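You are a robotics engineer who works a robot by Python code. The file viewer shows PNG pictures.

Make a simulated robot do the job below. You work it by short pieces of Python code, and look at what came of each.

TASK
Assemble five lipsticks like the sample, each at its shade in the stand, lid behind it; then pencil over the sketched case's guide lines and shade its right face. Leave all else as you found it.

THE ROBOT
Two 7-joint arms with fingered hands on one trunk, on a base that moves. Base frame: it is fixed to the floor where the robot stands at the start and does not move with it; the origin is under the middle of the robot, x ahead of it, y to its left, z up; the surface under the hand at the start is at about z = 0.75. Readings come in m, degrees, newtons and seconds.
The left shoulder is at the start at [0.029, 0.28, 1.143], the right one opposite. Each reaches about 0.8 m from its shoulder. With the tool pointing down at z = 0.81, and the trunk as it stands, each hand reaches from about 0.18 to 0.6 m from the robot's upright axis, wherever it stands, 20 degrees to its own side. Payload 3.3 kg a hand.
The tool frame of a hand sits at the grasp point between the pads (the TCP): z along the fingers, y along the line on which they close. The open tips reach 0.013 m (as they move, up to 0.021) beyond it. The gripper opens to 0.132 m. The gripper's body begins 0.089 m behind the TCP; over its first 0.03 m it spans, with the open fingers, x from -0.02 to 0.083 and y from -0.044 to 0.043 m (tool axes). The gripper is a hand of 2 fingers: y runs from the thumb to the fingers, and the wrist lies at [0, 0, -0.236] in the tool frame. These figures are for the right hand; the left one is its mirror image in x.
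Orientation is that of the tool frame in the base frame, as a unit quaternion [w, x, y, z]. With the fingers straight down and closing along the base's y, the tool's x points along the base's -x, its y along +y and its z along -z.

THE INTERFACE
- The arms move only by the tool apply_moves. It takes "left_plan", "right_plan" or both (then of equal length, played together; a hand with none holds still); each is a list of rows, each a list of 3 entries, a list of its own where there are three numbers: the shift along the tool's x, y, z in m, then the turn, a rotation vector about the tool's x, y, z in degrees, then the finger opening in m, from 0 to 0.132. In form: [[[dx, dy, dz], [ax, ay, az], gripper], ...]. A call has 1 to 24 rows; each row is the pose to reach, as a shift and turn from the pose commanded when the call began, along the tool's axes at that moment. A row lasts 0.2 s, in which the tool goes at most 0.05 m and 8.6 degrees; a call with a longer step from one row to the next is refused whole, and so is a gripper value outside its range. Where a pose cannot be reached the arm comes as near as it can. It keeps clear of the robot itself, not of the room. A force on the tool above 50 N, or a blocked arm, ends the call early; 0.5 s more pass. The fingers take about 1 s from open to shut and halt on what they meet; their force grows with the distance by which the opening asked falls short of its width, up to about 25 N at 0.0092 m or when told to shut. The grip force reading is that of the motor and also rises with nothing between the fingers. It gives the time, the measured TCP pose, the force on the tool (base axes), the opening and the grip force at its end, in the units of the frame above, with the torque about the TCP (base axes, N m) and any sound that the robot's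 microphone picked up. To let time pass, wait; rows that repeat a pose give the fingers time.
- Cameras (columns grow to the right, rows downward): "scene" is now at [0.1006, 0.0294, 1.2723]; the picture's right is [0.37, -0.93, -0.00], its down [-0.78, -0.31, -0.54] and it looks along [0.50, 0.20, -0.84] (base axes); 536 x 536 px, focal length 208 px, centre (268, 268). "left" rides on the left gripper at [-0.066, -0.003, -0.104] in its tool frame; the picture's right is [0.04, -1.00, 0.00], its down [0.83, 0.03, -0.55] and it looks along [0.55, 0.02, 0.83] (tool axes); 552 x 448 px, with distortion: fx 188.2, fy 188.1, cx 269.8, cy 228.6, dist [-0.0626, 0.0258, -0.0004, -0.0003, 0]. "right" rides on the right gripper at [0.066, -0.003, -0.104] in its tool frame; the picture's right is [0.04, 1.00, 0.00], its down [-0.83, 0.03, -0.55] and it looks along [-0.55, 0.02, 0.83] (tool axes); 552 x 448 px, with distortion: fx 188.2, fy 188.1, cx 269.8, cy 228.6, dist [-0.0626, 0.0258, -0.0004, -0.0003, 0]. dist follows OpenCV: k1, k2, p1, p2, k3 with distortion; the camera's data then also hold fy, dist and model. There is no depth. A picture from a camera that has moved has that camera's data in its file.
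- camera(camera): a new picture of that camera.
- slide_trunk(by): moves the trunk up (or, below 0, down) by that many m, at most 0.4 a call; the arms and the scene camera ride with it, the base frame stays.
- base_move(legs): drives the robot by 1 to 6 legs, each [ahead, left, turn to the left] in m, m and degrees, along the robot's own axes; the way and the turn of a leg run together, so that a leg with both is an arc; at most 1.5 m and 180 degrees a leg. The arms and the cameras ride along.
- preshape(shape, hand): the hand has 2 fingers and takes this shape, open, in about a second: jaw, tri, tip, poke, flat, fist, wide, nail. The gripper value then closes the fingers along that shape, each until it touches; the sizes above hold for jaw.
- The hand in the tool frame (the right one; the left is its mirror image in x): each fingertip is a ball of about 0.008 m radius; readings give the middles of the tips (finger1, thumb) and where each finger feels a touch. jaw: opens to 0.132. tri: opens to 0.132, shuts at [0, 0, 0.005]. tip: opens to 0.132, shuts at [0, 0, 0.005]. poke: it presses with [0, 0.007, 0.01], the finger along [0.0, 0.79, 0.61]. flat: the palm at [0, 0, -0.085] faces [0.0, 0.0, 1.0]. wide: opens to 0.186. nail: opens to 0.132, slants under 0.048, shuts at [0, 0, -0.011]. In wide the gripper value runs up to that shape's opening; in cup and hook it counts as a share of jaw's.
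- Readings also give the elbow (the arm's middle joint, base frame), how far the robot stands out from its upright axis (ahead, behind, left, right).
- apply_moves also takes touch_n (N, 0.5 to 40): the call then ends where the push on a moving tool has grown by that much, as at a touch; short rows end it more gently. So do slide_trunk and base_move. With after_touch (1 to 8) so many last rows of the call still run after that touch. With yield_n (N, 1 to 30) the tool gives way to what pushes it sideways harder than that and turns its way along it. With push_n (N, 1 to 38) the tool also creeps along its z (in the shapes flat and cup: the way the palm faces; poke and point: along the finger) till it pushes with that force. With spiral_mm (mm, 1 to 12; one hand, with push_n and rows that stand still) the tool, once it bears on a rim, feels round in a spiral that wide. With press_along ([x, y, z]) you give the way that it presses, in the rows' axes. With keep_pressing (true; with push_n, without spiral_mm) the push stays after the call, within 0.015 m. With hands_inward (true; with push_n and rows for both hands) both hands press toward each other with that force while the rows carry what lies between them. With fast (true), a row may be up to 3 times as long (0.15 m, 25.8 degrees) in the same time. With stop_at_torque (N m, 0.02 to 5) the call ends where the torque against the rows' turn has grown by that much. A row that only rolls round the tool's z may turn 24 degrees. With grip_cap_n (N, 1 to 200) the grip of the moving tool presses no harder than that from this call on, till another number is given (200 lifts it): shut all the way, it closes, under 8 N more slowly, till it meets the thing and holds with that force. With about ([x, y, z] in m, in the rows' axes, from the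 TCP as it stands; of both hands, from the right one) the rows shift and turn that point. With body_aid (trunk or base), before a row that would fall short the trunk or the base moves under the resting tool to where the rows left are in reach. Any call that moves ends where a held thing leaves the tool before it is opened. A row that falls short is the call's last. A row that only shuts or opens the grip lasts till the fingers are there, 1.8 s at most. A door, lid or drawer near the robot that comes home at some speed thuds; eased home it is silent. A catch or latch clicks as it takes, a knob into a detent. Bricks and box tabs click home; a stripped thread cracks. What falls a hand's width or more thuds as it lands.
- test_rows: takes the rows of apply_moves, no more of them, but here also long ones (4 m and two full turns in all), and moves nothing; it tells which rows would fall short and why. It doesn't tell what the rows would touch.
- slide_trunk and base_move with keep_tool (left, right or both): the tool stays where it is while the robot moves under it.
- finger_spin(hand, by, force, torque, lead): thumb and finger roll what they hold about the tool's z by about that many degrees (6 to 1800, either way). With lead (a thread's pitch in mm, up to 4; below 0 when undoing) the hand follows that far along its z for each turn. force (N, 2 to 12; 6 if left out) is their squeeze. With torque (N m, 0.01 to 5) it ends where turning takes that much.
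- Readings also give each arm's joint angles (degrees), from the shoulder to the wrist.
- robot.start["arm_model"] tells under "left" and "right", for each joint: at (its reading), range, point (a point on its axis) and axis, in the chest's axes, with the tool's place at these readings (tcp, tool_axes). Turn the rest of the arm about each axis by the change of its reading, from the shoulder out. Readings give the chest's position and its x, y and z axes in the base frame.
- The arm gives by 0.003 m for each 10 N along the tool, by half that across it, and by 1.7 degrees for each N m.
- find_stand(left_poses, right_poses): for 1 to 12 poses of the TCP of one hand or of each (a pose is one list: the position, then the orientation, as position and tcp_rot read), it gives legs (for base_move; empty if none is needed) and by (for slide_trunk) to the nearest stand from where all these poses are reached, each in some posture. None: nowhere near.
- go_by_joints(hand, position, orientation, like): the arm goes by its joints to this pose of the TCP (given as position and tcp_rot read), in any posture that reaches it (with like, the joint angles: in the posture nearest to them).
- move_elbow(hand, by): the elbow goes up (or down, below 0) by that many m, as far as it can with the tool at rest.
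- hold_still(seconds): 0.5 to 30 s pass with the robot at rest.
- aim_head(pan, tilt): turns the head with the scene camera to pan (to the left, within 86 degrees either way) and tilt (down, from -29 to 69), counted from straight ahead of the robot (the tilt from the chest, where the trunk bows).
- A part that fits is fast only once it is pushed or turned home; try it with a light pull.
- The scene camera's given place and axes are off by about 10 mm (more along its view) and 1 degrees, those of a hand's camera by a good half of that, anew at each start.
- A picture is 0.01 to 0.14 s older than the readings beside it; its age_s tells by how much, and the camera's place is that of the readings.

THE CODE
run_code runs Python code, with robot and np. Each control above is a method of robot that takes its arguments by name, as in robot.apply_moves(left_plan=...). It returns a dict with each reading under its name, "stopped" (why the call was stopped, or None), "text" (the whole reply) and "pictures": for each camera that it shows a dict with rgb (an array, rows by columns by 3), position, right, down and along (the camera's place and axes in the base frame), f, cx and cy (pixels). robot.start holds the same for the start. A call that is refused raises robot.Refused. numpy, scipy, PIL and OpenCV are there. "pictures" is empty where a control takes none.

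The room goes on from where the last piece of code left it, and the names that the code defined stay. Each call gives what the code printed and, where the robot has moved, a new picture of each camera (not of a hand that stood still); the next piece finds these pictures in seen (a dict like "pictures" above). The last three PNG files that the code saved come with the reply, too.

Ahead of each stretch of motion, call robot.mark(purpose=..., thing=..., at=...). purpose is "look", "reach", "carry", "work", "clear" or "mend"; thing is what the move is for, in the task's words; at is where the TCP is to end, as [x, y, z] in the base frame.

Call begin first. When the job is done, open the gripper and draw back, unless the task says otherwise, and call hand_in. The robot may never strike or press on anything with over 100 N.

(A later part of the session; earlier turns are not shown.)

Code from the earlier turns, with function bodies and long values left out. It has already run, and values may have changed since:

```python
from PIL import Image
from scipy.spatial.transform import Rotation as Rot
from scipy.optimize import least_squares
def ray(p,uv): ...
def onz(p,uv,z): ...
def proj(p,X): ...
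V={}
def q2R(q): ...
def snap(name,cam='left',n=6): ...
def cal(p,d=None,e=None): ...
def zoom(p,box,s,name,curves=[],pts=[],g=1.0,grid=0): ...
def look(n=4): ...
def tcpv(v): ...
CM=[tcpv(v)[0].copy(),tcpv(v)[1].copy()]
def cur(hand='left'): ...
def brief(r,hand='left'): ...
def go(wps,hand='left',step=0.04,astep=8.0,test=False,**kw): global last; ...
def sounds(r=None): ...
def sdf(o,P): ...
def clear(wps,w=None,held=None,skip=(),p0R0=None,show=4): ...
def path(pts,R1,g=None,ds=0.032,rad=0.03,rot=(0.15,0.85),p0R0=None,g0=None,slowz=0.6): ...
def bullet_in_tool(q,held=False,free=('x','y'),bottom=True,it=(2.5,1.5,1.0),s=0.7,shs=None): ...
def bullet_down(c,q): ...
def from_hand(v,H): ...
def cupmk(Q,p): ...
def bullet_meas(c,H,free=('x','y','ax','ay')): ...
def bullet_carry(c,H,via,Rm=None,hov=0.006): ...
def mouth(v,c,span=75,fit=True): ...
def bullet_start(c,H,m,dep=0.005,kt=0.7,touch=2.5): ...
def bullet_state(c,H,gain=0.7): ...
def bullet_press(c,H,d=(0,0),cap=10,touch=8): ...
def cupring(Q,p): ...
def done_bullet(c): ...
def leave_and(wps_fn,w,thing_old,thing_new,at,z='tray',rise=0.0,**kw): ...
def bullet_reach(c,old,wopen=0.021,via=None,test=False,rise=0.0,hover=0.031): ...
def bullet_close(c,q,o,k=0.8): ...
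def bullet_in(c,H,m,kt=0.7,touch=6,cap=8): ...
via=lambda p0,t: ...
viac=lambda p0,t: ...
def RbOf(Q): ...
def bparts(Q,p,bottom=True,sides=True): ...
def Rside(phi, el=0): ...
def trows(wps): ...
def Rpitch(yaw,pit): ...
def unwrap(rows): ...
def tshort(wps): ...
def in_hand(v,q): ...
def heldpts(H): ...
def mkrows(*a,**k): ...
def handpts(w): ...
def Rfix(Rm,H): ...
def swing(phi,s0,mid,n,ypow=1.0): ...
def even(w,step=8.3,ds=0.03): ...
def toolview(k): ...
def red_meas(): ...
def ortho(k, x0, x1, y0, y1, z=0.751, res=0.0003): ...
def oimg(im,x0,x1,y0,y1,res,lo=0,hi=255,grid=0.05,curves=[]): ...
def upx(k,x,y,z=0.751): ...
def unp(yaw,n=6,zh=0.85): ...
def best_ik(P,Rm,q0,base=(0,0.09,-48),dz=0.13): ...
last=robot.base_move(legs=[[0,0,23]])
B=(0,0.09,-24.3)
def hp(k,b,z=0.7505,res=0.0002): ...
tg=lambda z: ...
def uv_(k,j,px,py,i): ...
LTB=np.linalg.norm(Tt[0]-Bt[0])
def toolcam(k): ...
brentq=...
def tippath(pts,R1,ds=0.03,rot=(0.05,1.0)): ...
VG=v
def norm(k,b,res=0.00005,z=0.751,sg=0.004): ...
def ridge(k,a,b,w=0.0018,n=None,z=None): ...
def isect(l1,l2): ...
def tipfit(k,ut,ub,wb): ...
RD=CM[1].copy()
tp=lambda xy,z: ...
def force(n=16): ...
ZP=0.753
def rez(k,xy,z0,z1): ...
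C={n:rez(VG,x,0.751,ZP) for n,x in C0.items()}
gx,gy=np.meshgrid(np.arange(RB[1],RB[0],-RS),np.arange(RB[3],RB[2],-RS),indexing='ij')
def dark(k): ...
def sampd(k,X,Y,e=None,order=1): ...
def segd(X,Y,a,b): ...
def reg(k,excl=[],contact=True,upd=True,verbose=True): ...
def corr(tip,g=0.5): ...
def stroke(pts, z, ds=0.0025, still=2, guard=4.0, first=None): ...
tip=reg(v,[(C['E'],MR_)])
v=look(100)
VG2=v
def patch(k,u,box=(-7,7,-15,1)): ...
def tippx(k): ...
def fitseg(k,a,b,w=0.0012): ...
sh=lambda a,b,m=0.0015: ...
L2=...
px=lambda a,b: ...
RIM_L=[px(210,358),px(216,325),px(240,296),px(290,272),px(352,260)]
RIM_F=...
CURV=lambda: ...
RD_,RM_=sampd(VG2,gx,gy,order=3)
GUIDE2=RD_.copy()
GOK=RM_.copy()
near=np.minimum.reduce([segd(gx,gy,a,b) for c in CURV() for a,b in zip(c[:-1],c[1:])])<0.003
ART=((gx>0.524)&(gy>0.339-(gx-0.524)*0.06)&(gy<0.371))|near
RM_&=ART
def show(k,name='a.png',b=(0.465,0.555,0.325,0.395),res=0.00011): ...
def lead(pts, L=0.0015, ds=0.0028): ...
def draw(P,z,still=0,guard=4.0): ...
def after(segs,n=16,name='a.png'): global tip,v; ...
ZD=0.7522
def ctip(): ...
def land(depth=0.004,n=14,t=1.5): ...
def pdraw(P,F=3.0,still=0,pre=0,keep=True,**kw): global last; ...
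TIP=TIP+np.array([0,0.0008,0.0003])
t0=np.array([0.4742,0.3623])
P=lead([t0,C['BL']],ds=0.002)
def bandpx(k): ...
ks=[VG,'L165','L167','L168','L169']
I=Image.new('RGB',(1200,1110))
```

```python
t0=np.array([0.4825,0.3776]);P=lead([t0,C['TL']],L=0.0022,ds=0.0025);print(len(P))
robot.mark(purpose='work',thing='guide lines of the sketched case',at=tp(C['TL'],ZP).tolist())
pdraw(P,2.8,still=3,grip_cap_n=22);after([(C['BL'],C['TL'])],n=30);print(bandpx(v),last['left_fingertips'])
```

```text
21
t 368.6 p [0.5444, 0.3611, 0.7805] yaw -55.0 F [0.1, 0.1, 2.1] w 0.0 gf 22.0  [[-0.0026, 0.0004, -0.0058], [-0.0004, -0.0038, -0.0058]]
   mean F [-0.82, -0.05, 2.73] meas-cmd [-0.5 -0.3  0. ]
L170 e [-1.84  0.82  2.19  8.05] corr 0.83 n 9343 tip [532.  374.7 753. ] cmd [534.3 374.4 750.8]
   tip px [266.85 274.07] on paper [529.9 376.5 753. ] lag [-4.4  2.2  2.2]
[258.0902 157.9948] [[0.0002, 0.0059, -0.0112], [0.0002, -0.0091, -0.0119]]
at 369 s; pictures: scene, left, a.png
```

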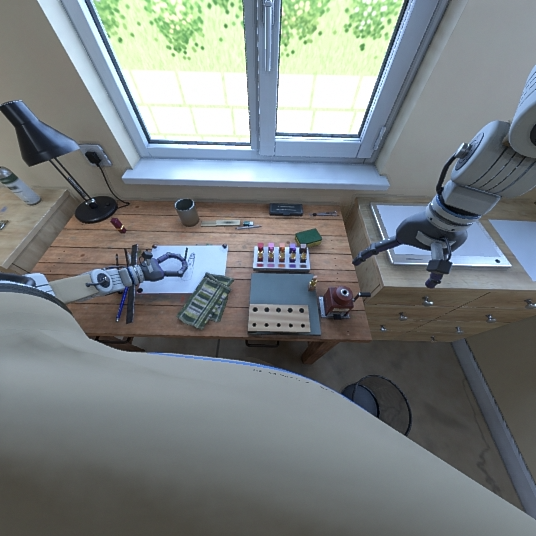

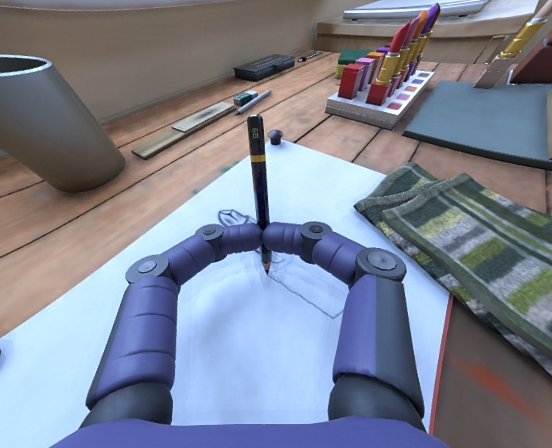

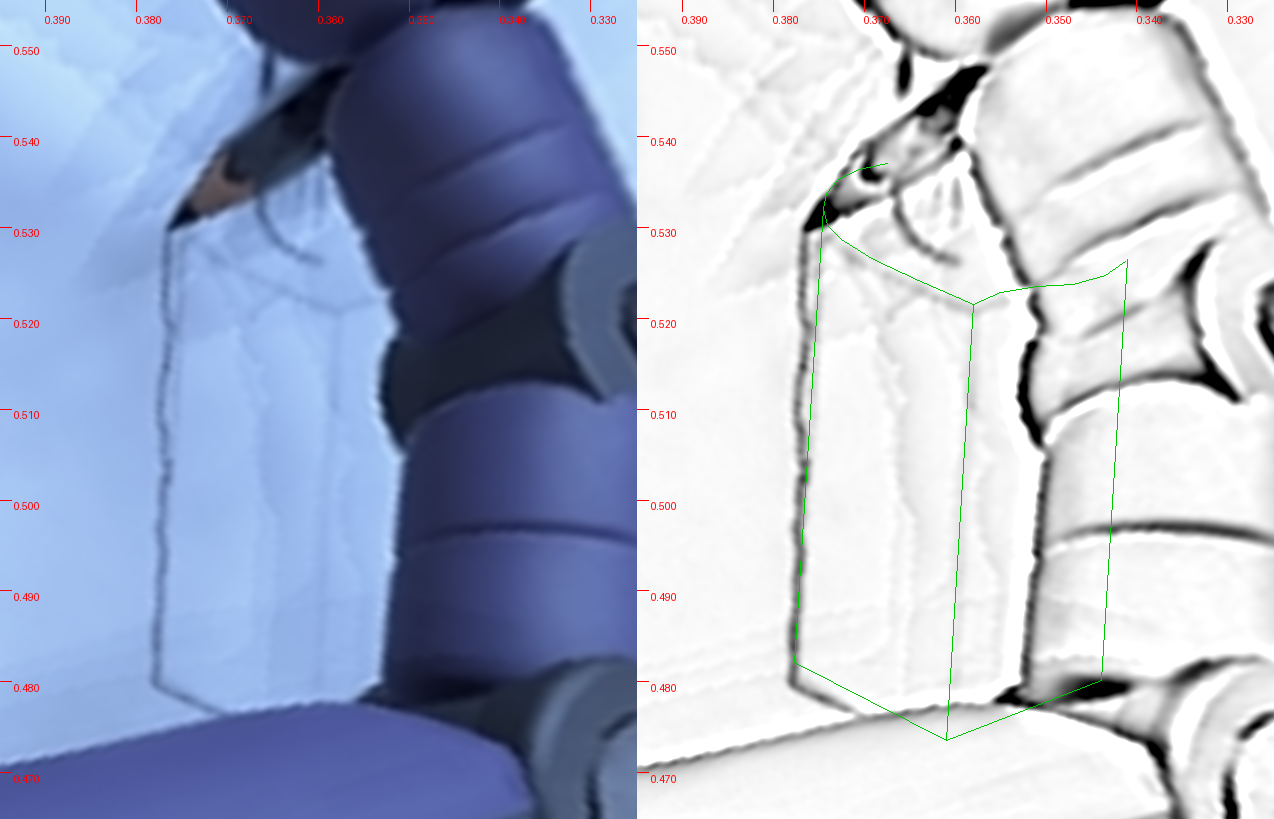

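```python
def seat(k,z0=-0.0041):
    q=toolcam(k);o=q['position'];ut=tippx(k);ub=bandpx(k)+np.array([-0.34,-0.7]);rt=ray(q,ut)[0];rb=ray(q,ub)[0]
    def pose(d):
        b=o+rb*d;t=o+rt*brentq(lambda s:np.linalg.norm(o+rt*s-b)-LTB,0.1,0.2);return t,b,t+(b-t)*(t[0]/(t[0]-b[0]))
    t,b,m=pose(brentq(lambda d:pose(d)[2][2]-z0,0.09,0.112));return t,b,m
for k in ks+[v]:
    t,b,m=seat(k);e=V[k].pop('e',None);T,R=tcpv(k)
    if e is not None: V[k]['e']=e
    a=(b-t)/np.linalg.norm(b-t);print(k,'tip',(t*1000).round(1),'s',round(np.linalg.norm(t-m)*1000,1),'y0',round(m[1]*1000,1),'ang y %.1f z %.1f'%(np.degrees(np.arcsin(a[2])),np.degrees(np.arcsin(a[1]))),'elev %.1f'%np.degrees(np.arcsin((R@a)[2])),'tip z (cam reading) %.1f'%((T+R@t)[2]*1000),'pos reading',V[k]['tcp'][0][2],'%.1f'%((V[k]['tcp'][0]+q2R(V[k]['tcp'][1])@t)[2]*1000))
```

```text
L164 tip [33.6 -2.  -5.8] s 33.6 y0 -2.1 ang y 3.0 z -0.1 elev 67.2 tip z (cam reading) 763.7 pos reading 0.7927 763.1
L165 tip [33.5 -2.1 -6. ] s 33.6 y0 -2.1 ang y 3.2 z -0.0 elev 66.9 tip z (cam reading) 753.2 pos reading 0.7824 752.9
L167 tip [33.4 -1.2 -5.6] s 33.4 y0 -2.0 ang y 2.5 z -1.4 elev 67.7 tip z (cam reading) 752.8 pos reading 0.782 752.5
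L168 tip [33.4 -1.3 -5.5] s 33.4 y0 -2.1 ang y 2.4 z -1.3 elev 67.6 tip z (cam reading) 754.0 pos reading 0.7836 754.1
L169 tip [32.8 -2.1 -7.3] s 33.0 y0 -2.1 ang y 5.5 z 0.0 elev 64.7 tip z (cam reading) 753.4 pos reading 0.7808 752.4
L170 tip [ 32.   -2.1 -10.4] s 32.6 y0 -1.5 ang y 11.2 z 0.9 elev 58.8 tip z (cam reading) 754.0 pos reading 0.7805 754.0
at 369 s; pictures: none, as the robot has not moved
```

```python
snap('S202','scene',12);S=cal('S202')
pr=np.array(last['right_position']);Rr=q2R(last['right_tcp_rot']);th=np.linspace(0,2*np.pi,40)
ring=lambda p,R,z,r:p+np.c_[r*np.cos(th),r*np.sin(th),np.full(40,z)]@R.T
zoom(S,(330,60,536,310),4,'a.png',curves=[ring(pr,Rr,z,r) for z,r in ((-0.12,0.03),(-0.15,0.035),(-0.18,0.04),(-0.236,0.05))])
pl=np.array(last['left_position']);Rl=q2R(last['left_tcp_rot'])
zoom(S,(40,225,220,325),6,'b.png',curves=[ring(pl,Rl,z,r) for z,r in ((-0.15,0.035),(-0.236,0.05))])
snap('R200','right',8);zoom(V['R200'],(0,0,552,448),2,'c.png')
print(V['L158'].get('e'),V['L159'].get('e'))
```

```text
None None
at 369 s; pictures: a.png, b.png, c.png
```

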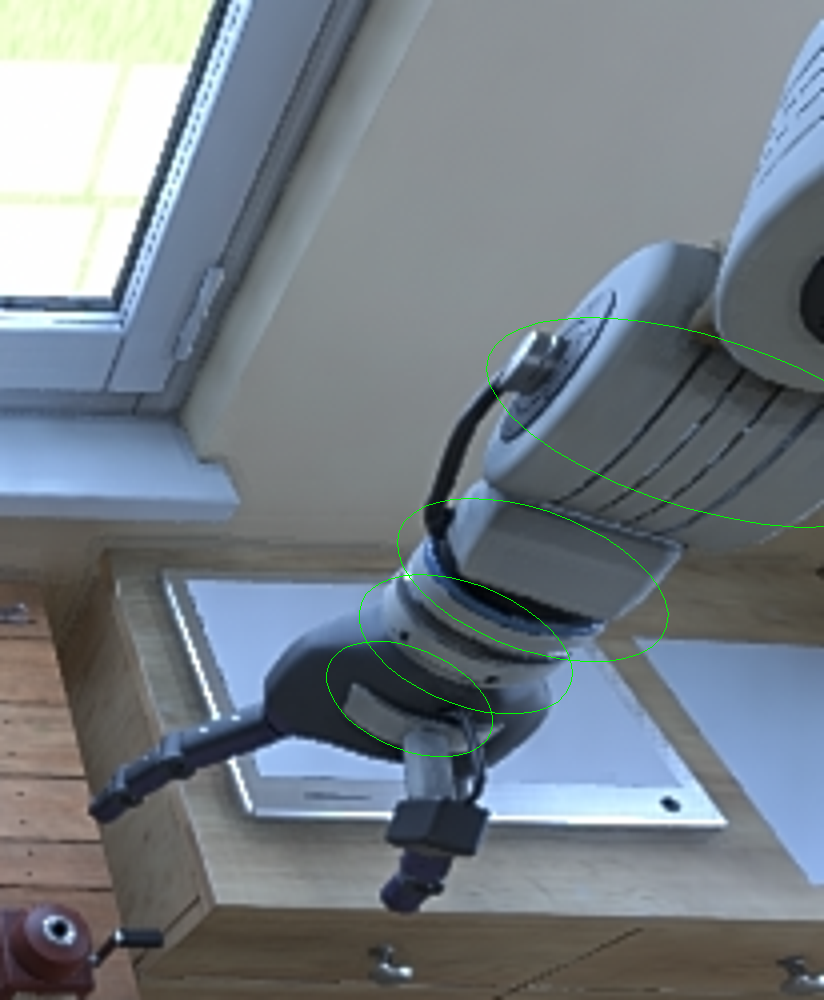

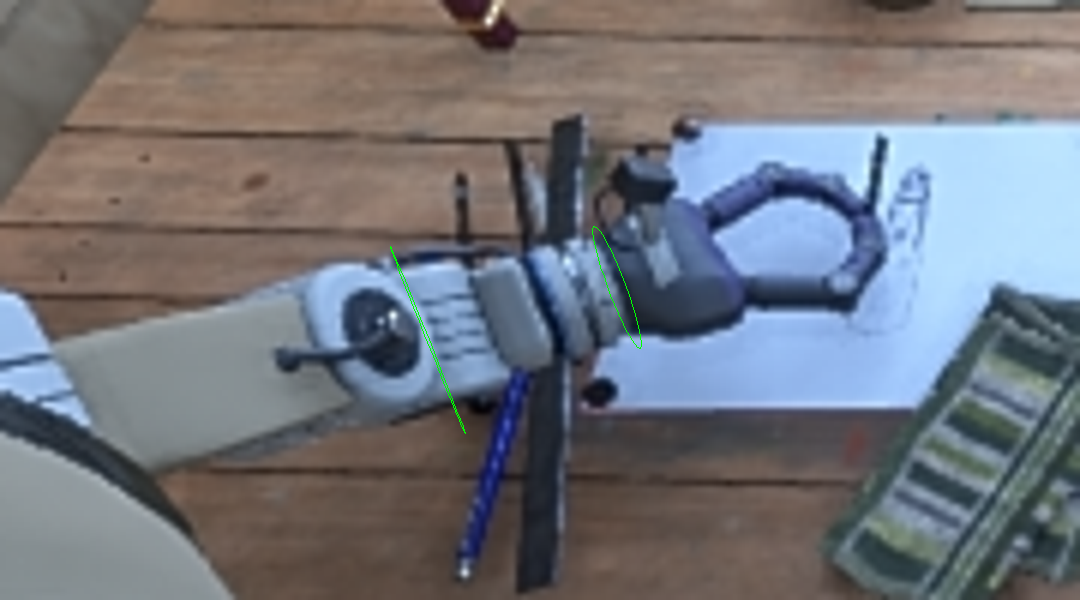

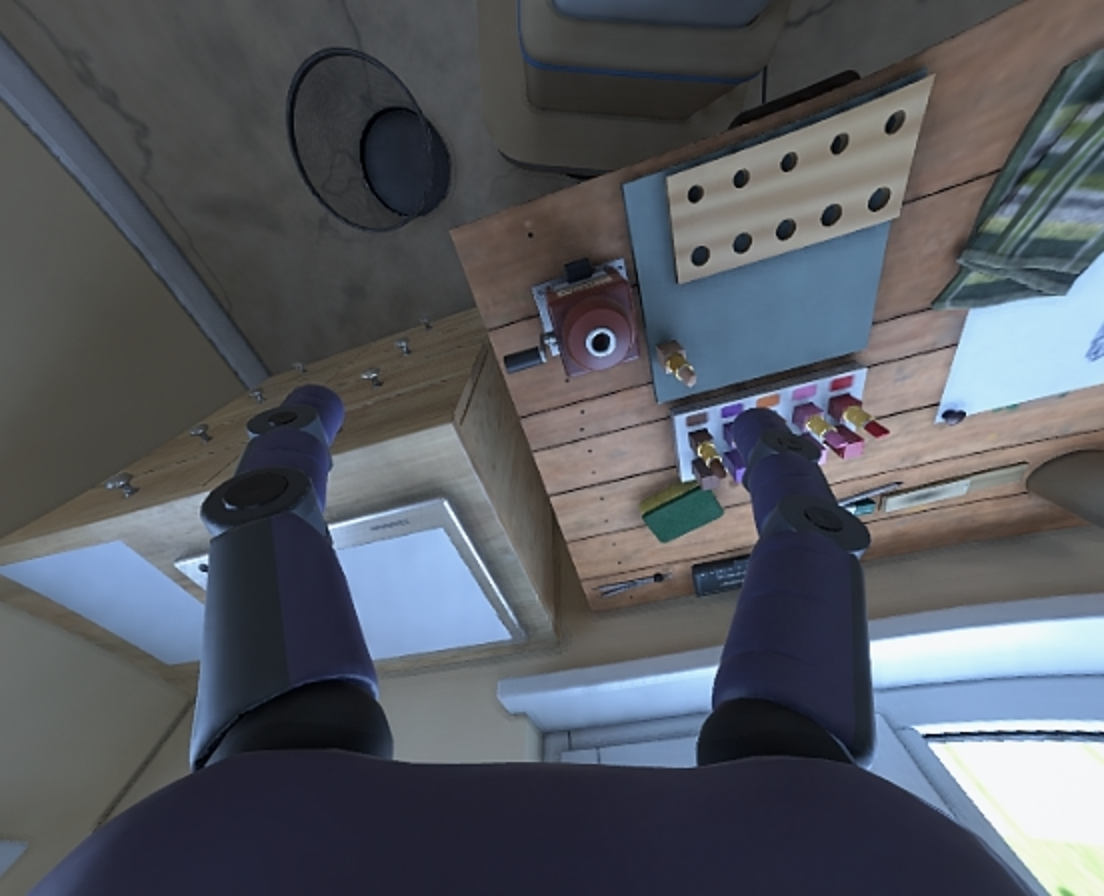

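```python
RD_,RM_=GUIDE2.copy(),GOK&ART
DRAWN=[(np.array([0.5047,0.3424]),C['BR']),(C['BR'],C['BM']),(C['BM'],C['BL'])]
TIP=seat('L169')[0];reg('L169',DRAWN)
TIP=seat(v)[0];reg(v,[(C['BL'],C['TL'])]);tip=onz(cal(v),tippx(v),ZP);print(tip);show(v)
for a,b in [((0.484,0.378),(0.50,0.377)),((0.50,0.377),(0.515,0.3765)),((0.515,0.3765),(0.528,0.3763))]: print(fitseg(v,np.array(a),np.array(b),0.002))
print(L2['L'])
q0=np.array(last['left_joint angles'])
for ph,pi in ((315,80),(320,80),(325,80),(330,80)):
    Rn=Rpitch(ph,pi);print(ph,pi,[round(best_ik(np.r_[C[n],ZP]-Rn@TIP,Rn,q0,B,0.13)[2]) for n in ('TL','TR','BL','BR')],tshort([(np.r_[C[n],ZP]-Rn@TIP,Rn,0.0) for n in ('TL','TR','BR','BL')]))
```

```text
L169 e [ 1.29 -0.05 -0.36 -0.74] corr 0.73 n 10550 tip [482.4 378.5 753. ] cmd [532.9 375.  752.1]
L170 e [ 1.09 -0.28 -1.    1.73] corr 0.82 n 9519 tip [531.7 376.2 753. ] cmd [531.3 377.2 754. ]
[0.5317 0.3762 0.753 ]
res [-0.1  0.1  0.1 -0.  -0.  -0.1 -0.1  0.2] depth 46.9 fwhm 1.25
(array([0.484 , 0.3779]), array([0.5   , 0.3769]))
res [ 0.1  0.  -0.4 -0.3 -0.2  0.2  0.1] depth 42.5 fwhm 1.25
(array([0.5   , 0.3769]), array([0.515, 0.377]))
res [ 0.2 -0.1 -0.4 -0.   0.1 -0. ] depth 41.1 fwhm 1.33
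(array([0.515 , 0.3765]), array([0.528 , 0.3765]))
(array([0.4833, 0.3776]), array([0.5278, 0.3749]))
315 80 [32, 41, 44, 47] every row is in reach
320 80 [39, 49, 50, 49] every row is in reach
325 80 [47, 48, 47, 44] every row is in reach
330 80 [46, 43, 43, 40] every row is in reach
at 369 s; pictures: scene, a.png
```

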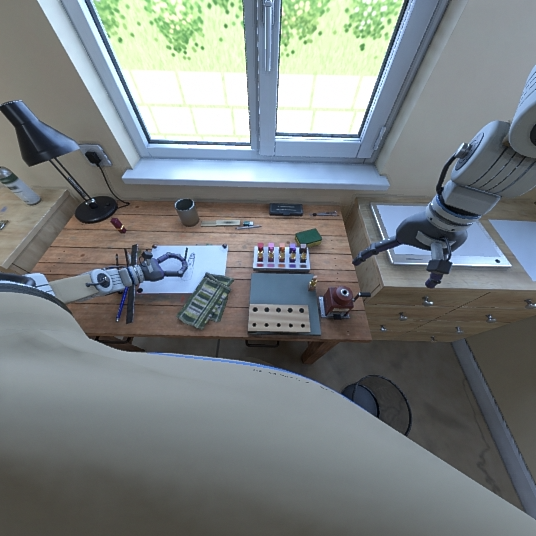

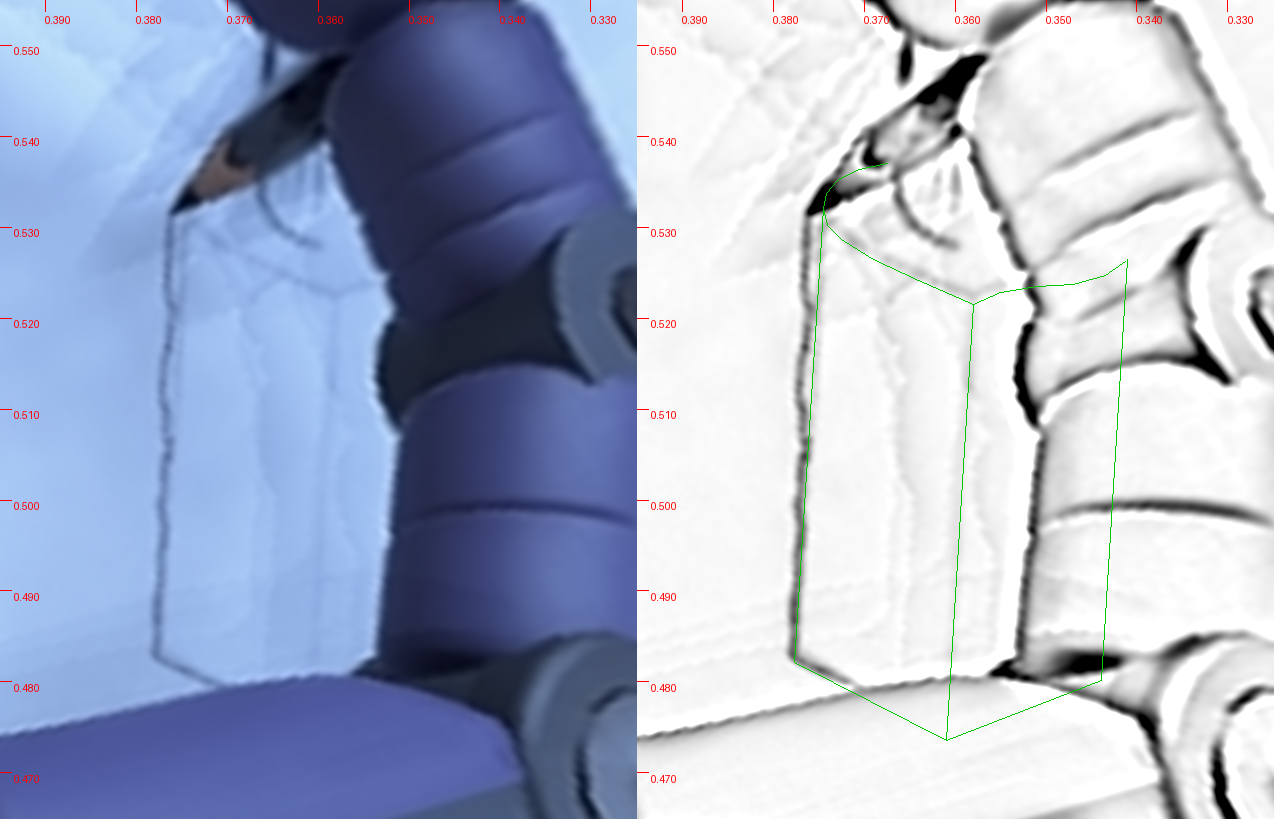

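```python
RD=Rpitch(325,80)@Rot.from_matrix(Rpitch(305,70).T@CM[1]).as_matrix()
A_=RIM_L[-1]
c=ctip();w=tippath([c+[0,0,0.009],np.r_[A_,ZP+0.009],np.r_[A_,ZP+0.0045]],RD,ds=0.006,rot=(0.2,0.9))
print(len(w),[np.round((a+R@TIP)*1000,1).tolist() for a,R,_ in w])
robot.mark(purpose='reach',thing='guide lines of the sketched case',at=tp(A_,ZP).tolist())
go(w);print(last['left_joint angles'])
v=look(30);print(tippx(v),bandpx(v));t,b,m=seat(v);a=(b-t)/np.linalg.norm(b-t);print(t,m,np.degrees(np.arcsin(a[2])))
TIP=t;reg(v,[],contact=False,upd=False);show(v);zoom(v,(170,190,370,390),5,'b.png')
```

```text
5 [[531.3, 377.2, 757.8], [531.8, 376.4, 761.3], [534.2, 372.3, 762.5], [536.7, 367.9, 761.1], [537.0, 367.4, 757.5]]
t 370.1 p [0.5485, 0.3597, 0.787] yaw -34.9 F [0.1, 0.2, 0.2] w 0.0 gf 21.4  [[0.0014, 0.0009, -0.0064], [0.0006, -0.0038, -0.0049]]
[-10.3, 34.2, -13.3, 52.0, 7.3, 44.1, 126.3]
[266.3293 273.2816] [259.2109 158.6127]
[ 0.0325 -0.0016 -0.0092] [ 0.     -0.0016 -0.0041] 8.931667300579806
L171 e [ 1.33 -0.32 -0.14  0.87] corr 0.77 n 10072 tip [537.5 366.5 756.2] cmd [538.2 367.1 756.8]
at 370 s; pictures: scene, left, a.png, b.png
```

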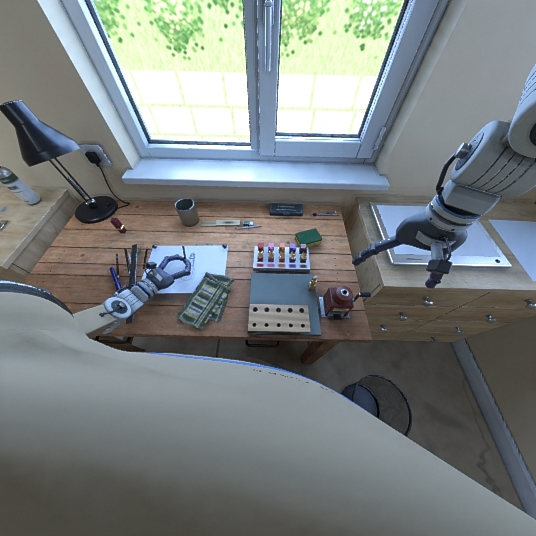

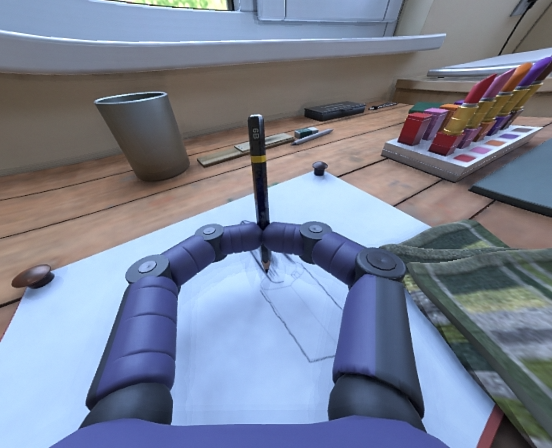

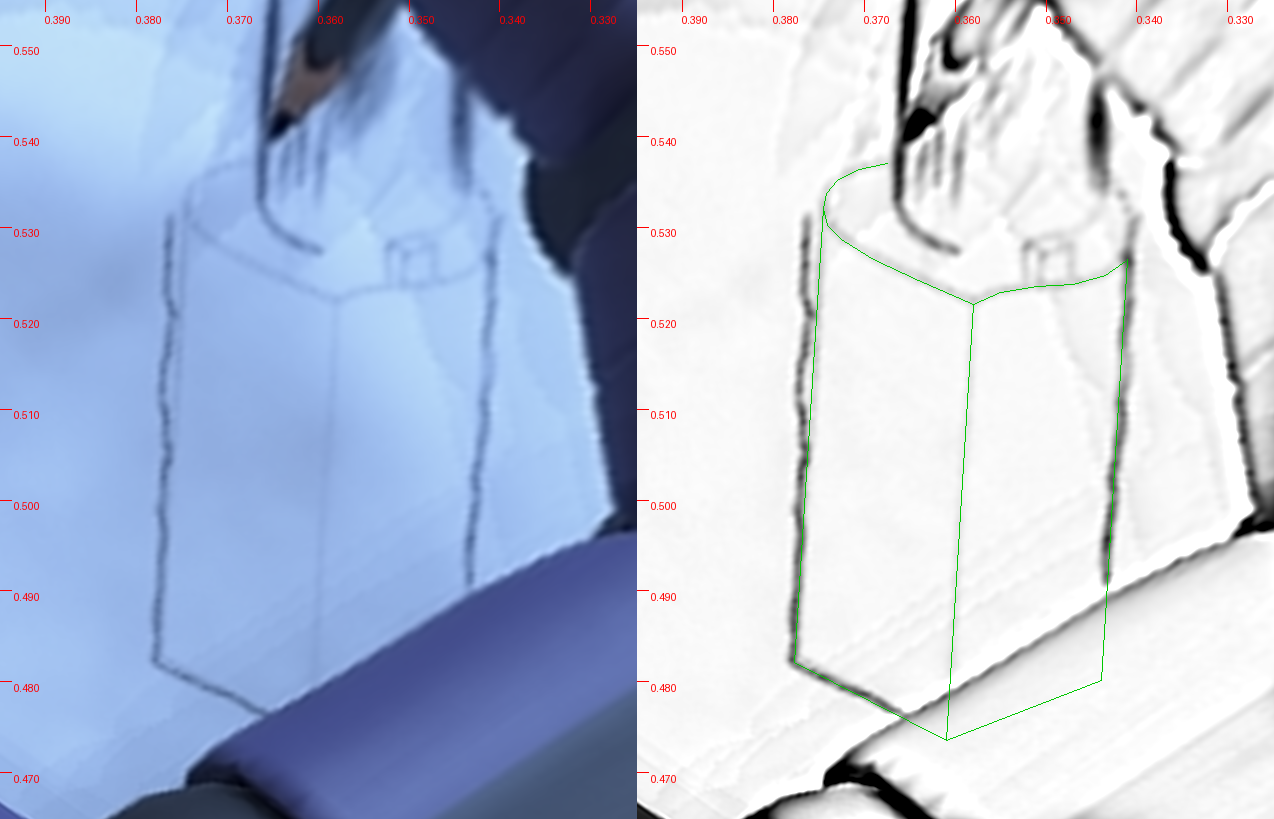

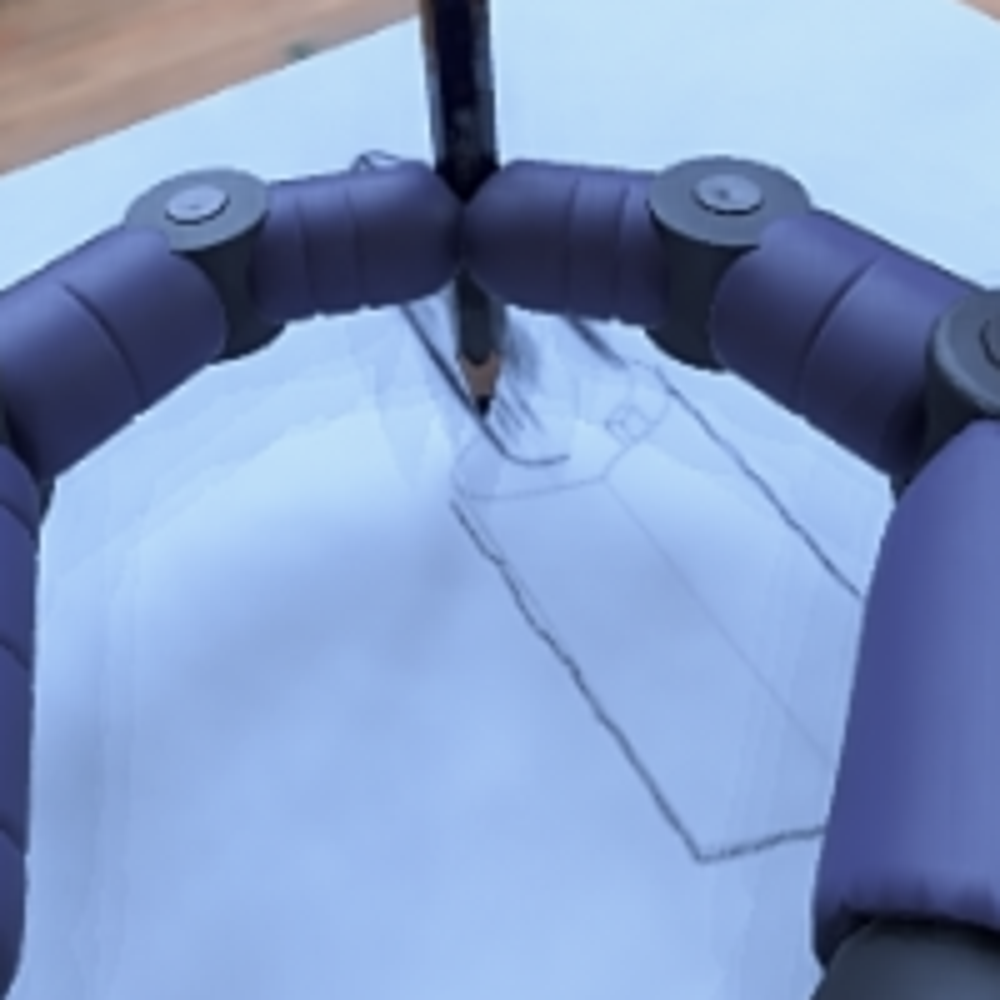

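```python
RD_,RM_=GUIDE2.copy(),GOK&ART
d,ok=sampd(v,gx,gy,order=3);w_=ok&ART&(np.minimum.reduce([segd(gx,gy,a,b) for a,b in DRAWN+[(C['BL'],C['TL'])]])<0.0035);RD_[w_]=d[w_];RM_[w_]=True
def tipnow(): T,R=tcpv(v);return T+R@TIP
def land(xy,h,t=1.5):
    # h: measured height of the point over the paper
    c=ctip();w=[]
    if h>0.0022: w.append((tp(xy,c[2]-h+0.0015),RD,0.0,2));h0=0.0015
    else: h0=h
    w.append((tp(xy,c[2]-h-0.003),RD,0.0,int((h0+0.003)/0.00035)))
    go(w,touch_n=t);CM[0]=np.r_[tp(xy,0)[:2],CM[0][2]];CM[1]=RD
def lead(pts,L=0.0015,ds=0.0028,Lp=None):
    # commanded points, one a row, so that the trailing point follows the polyline
    pts=np.array(pts);out=[];prev=ctip()[:2];i=0;pieces=[[pts[0]]]
    for j in range(1,len(pts)):
        pieces[-1].append(pts[j])
        if j<len(pts)-1:
            d1=pts[j]-pts[j-1];d2=pts[j+1]-pts[j]
            if d1@d2/np.linalg.norm(d1)/np.linalg.norm(d2)<np.cos(np.radians(40)): pieces.append([pts[j]])
    for pc in pieces:
        pc=np.array(pc);s=np.r_[0,np.cumsum(np.linalg.norm(np.diff(pc,axis=0),axis=1))];at=lambda x:np.array([np.interp(x,s,pc[:,0]),np.interp(x,s,pc[:,1])])
        n=max(1,int(np.ceil(s[-1]/ds-0.2)))
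        for j,x in enumerate(np.linspace(0,s[-1],n+1)):
            d=at(min(x+0.001,s[-1]))-at(max(x-0.001,0));q=at(x)+L*d/np.linalg.norm(d)
            if j or np.linalg.norm(q-prev)>0.0009: out.append(q);prev=q
    return out
def after(segs,n=16,name='a.png',contact=True):
    global v,tip,SEAT
    global TIP
    v=look(n);t,b,m=seat(v);a=(b-t)/np.linalg.norm(b-t);old=TIP;TIP=t;tip=reg(v,segs,contact=contact,verbose=False);TIP=old;SEAT=t
    print('  ',v,'e',(V[v]['e'][[0,1,2,5]]*1000).round(1),'seat',(t*1000).round(1),'ang %.1f s %.1f'%(np.degrees(np.arcsin(a[2])),np.linalg.norm(t-m)*1000),'point',(tip*1000).round(1),'lag',((tip-ctip())*1000).round(1));show(v,name)
pn_=tipnow();corr(pn_,0.6)
robot.mark(purpose='work',thing='guide lines of the sketched case',at=tp((0.503,0.3765),ZP).tolist())
land(A_,pn_[2]-ZP)
Lp=lambda x:L2['L'][0]+(L2['L'][1]-L2['L'][0])*(x-L2['L'][0][0])/(L2['L'][1][0]-L2['L'][0][0])
pts=RIM_L[::-1]+[Lp(0.503)];P=lead(pts,L=0.0011,ds=0.002);print(len(P))
pdraw(P,2.6,still=24-len(P) if len(P)>21 else 3);after(list(zip(pts[:-1],pts[1:])))
```

```text
t 372.4 p [0.5486, 0.3609, 0.7831] yaw -34.8 F [1.1, -1.0, 0.6] w 0.0 gf 21.5 STOP stopped in row 9 (left hand): the force on the tool changed by as much as w [[0.0002, 0.0011, -0.0056], [0.0011, -0.0037, -0.0042]]
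21
t 377.4 p [0.5132, 0.3695, 0.7843] yaw -34.9 F [-0.5, 0.2, 3.2] w 0.0 gf 22.0  [[0.0, 0.0008, -0.0054], [0.0002, -0.0045, -0.0057]]
   mean F [0.59, -0.44, 2.85] meas-cmd [-1.7  0.1  0. ]
   L172 e [ 2.8 -0.6 -1.7  0.7] seat [32.1 -1.2 -9.3] ang 9.2 s 32.5 point [503.9 375.8 753. ] lag [ 2.  -0.6 -0.9]
at 377 s; pictures: scene, left, a.png
```

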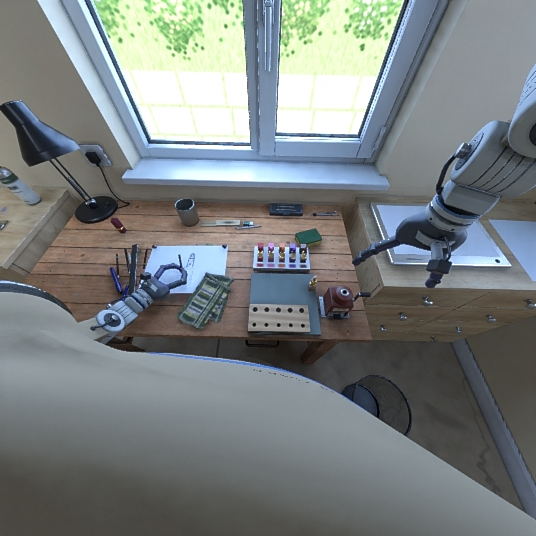

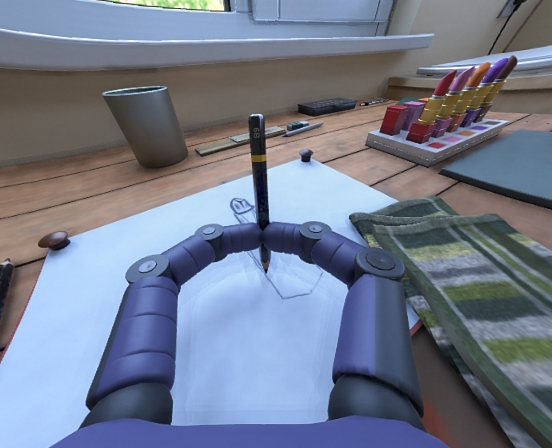

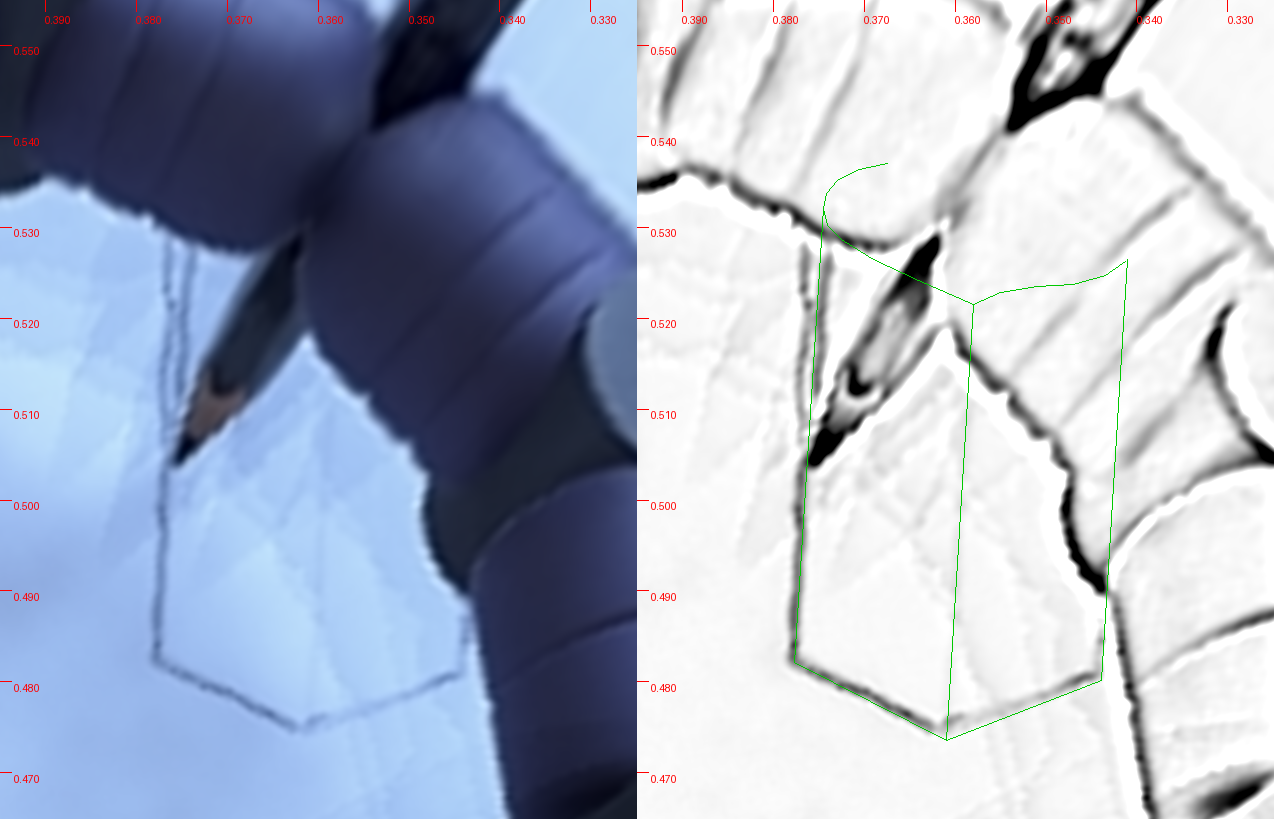

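```python
b4=(0.515,0.545,0.330,0.380)
RIM_R=[np.array(a) for a in [(0.5352,0.3434),(0.5337,0.3415),(0.5315,0.3405),(0.529,0.3404),(0.5266,0.3412)]]
g=norm('L171',b4,z=ZP);oimg(g[...,None].repeat(3,-1),*b4,0.00005,lo=0.75,hi=1.01,grid=0.005,curves=[RIM_R,RIM_F,RIM_L]).save('b.png')
oimg(g[...,None].repeat(3,-1),*b4,0.00005,lo=0.75,hi=1.01,grid=0.005).save('a.png')
```

```text
at 377 s; pictures: b.png, a.png
```

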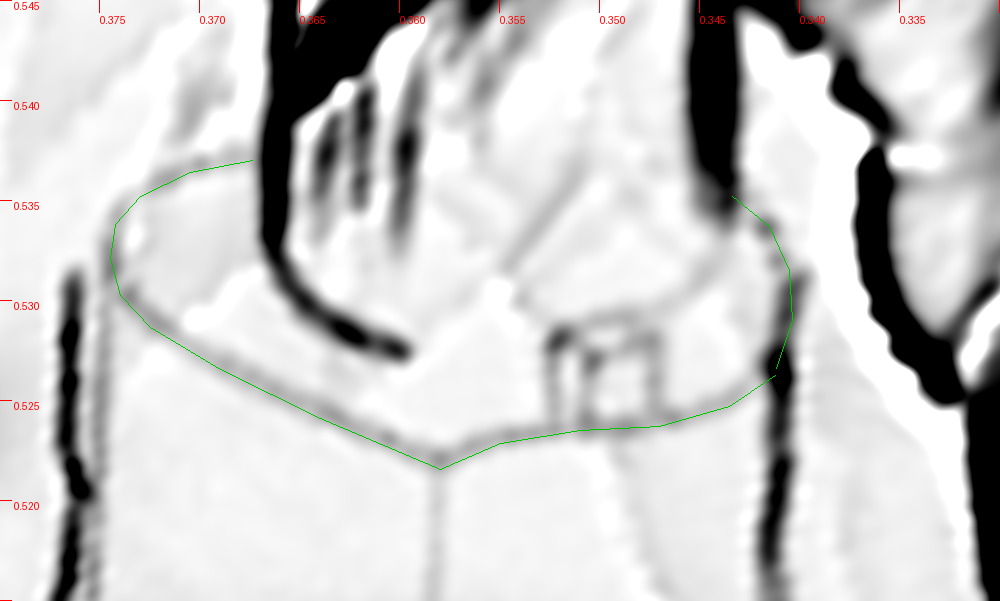

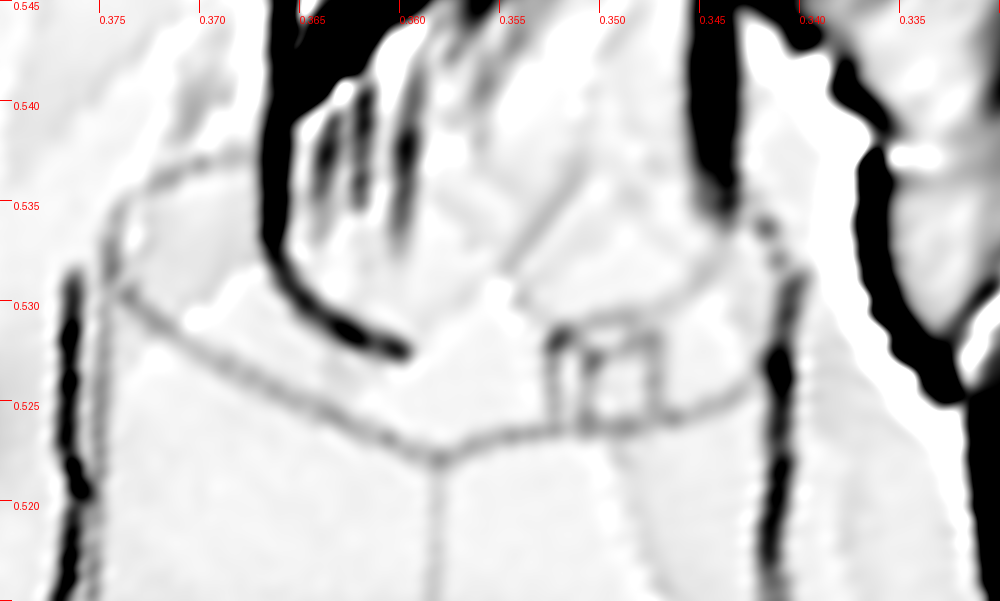

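```python
RD_,RM_=GUIDE2.copy(),GOK&ART
d,ok=sampd('L171',gx,gy,order=3);w_=ok&ART&((np.minimum.reduce([segd(gx,gy,a,b) for a,b in DRAWN+[(C['BL'],C['TL']),(C['E'],C['BR'])]])<0.0035)|~RM_)&(segd(gx,gy,(0.539,0.366),(0.56,0.35))>0.006);RD_[w_]=d[w_];RM_[w_]=True
REF0=(RD_.copy(),RM_.copy())
def reg(k,excl=[],contact=True,upd=False,verbose=True):
    m=RM_.copy()
    for a,b in excl: m&=segd(gx,gy,a,b)>0.0035
    m[1::2]=False;m[:,1::2]=False;X,Y,D=gx[m],gy[m],RD_[m]
    V[k]['e']=np.zeros(6);t,R=tcpv(k);dz=0.6*(ZP-(t+R@TIP)[2]) if contact else 0
    E=lambda x:np.array([x[0],x[1],dz+x[3],0,0,x[2]]);best=None
    for a in np.arange(-0.003,0.0041,0.0005):
        for b in np.arange(-0.003,0.0031,0.0005):
            d,ok=sampd(k,X[::3],Y[::3],E([a,b,0,0]));c=np.corrcoef(d[ok],D[::3][ok])[0,1]
            if best is None or c>best[0]: best=(c,a,b)
    x0=[best[1],best[2],0,0];ok=sampd(k,X,Y,E(x0))[1]
    f=lambda x:np.r_[(sampd(k,X[ok],Y[ok],E(x),3)[0]-D[ok])/0.03,np.repeat([x[2]/0.002,x[3]/0.0007],12)]
    s=least_squares(f,x0,x_scale=0.001,loss='soft_l1',jac=lambda x:np.array([(f(x+d*1e-4)-f(x-d*1e-4))/2e-4 for d in np.eye(4)]).T,max_nfev=15)
    V[k]['e']=E(s.x);t,R=tcpv(k);V[k]['corr']=best[0]
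    return onz(cal(k),tippx(k),ZP) if contact else t+R@TIP
def hop(xy,h=0.003):
    c=ctip();z=ZP;n=max(2,int(np.ceil(np.linalg.norm(np.array(xy)-c[:2])/0.015)))
    CM[0][2]+=ZP-0.0007-c[2]   # the pressed command lies a little under the paper
    go([(tp(c[:2],z+0.005),RD,0.0,1),(tp(xy,z+0.006),RD,0.0,n),(tp(xy,z+h),RD,0.0,1)])
RIM_R=[np.array(a) for a in [(0.5348,0.3430),(0.5337,0.3416),(0.5315,0.3409),(0.529,0.3409),(0.5266,0.3416)]]
RIM=RIM_R+[p+[0.00015,0] for p in RIM_F[::-1][1:]]
CURV=lambda:[[C['TR'],C['BR'],C['BM'],C['BL']]+RIM_L,RIM,[C['TM'],C['BM']]]
DONE=list(zip(pts[:-1],pts[1:]))
robot.mark(purpose='reach',thing='guide lines of the sketched case',at=tp(RIM[0],ZP).tolist())
hop(RIM[0]);after(DONE,n=30,contact=False);zoom(v,(170,190,370,390),5,'b.png')
```

```text
t 379.6 p [0.5479, 0.3375, 0.7873] yaw -35.0 F [-0.9, 0.5, 0.2] w 0.0 gf 22.4  [[0.0009, 0.0007, -0.0039], [0.0017, -0.0043, -0.0052]]
   L173 e [ 1.2 -0.9 -1.7  2.2] seat [32.2 -1.2 -8.8] ang 8.2 s 32.5 point [536.3 343.6 755.8] lag [ 1.5  0.6 -0.2]
code232:7: RuntimeWarning: invalid value encountered in divide
  n=int(sg/res);sm=cv2.morphologyEx(g.astype(np.float32),cv2.MORPH_CLOSE,cv2.getStructuringElement(cv2.MORPH_ELLIPSE,(n|1,n|1)));return g/gaussian_filter(sm,n/4)
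code209:10: RuntimeWarning: invalid value encountered in cast
  I=Image.fromarray(np.clip((im-lo)/(hi-lo)*255,0,255).astype(np.uint8)).convert('RGB');d=ImageDraw.Draw(I);T=lambda x,y:((y1-y)/res,(x1-x)/res)
at 380 s; pictures: scene, left, a.png, b.png
```

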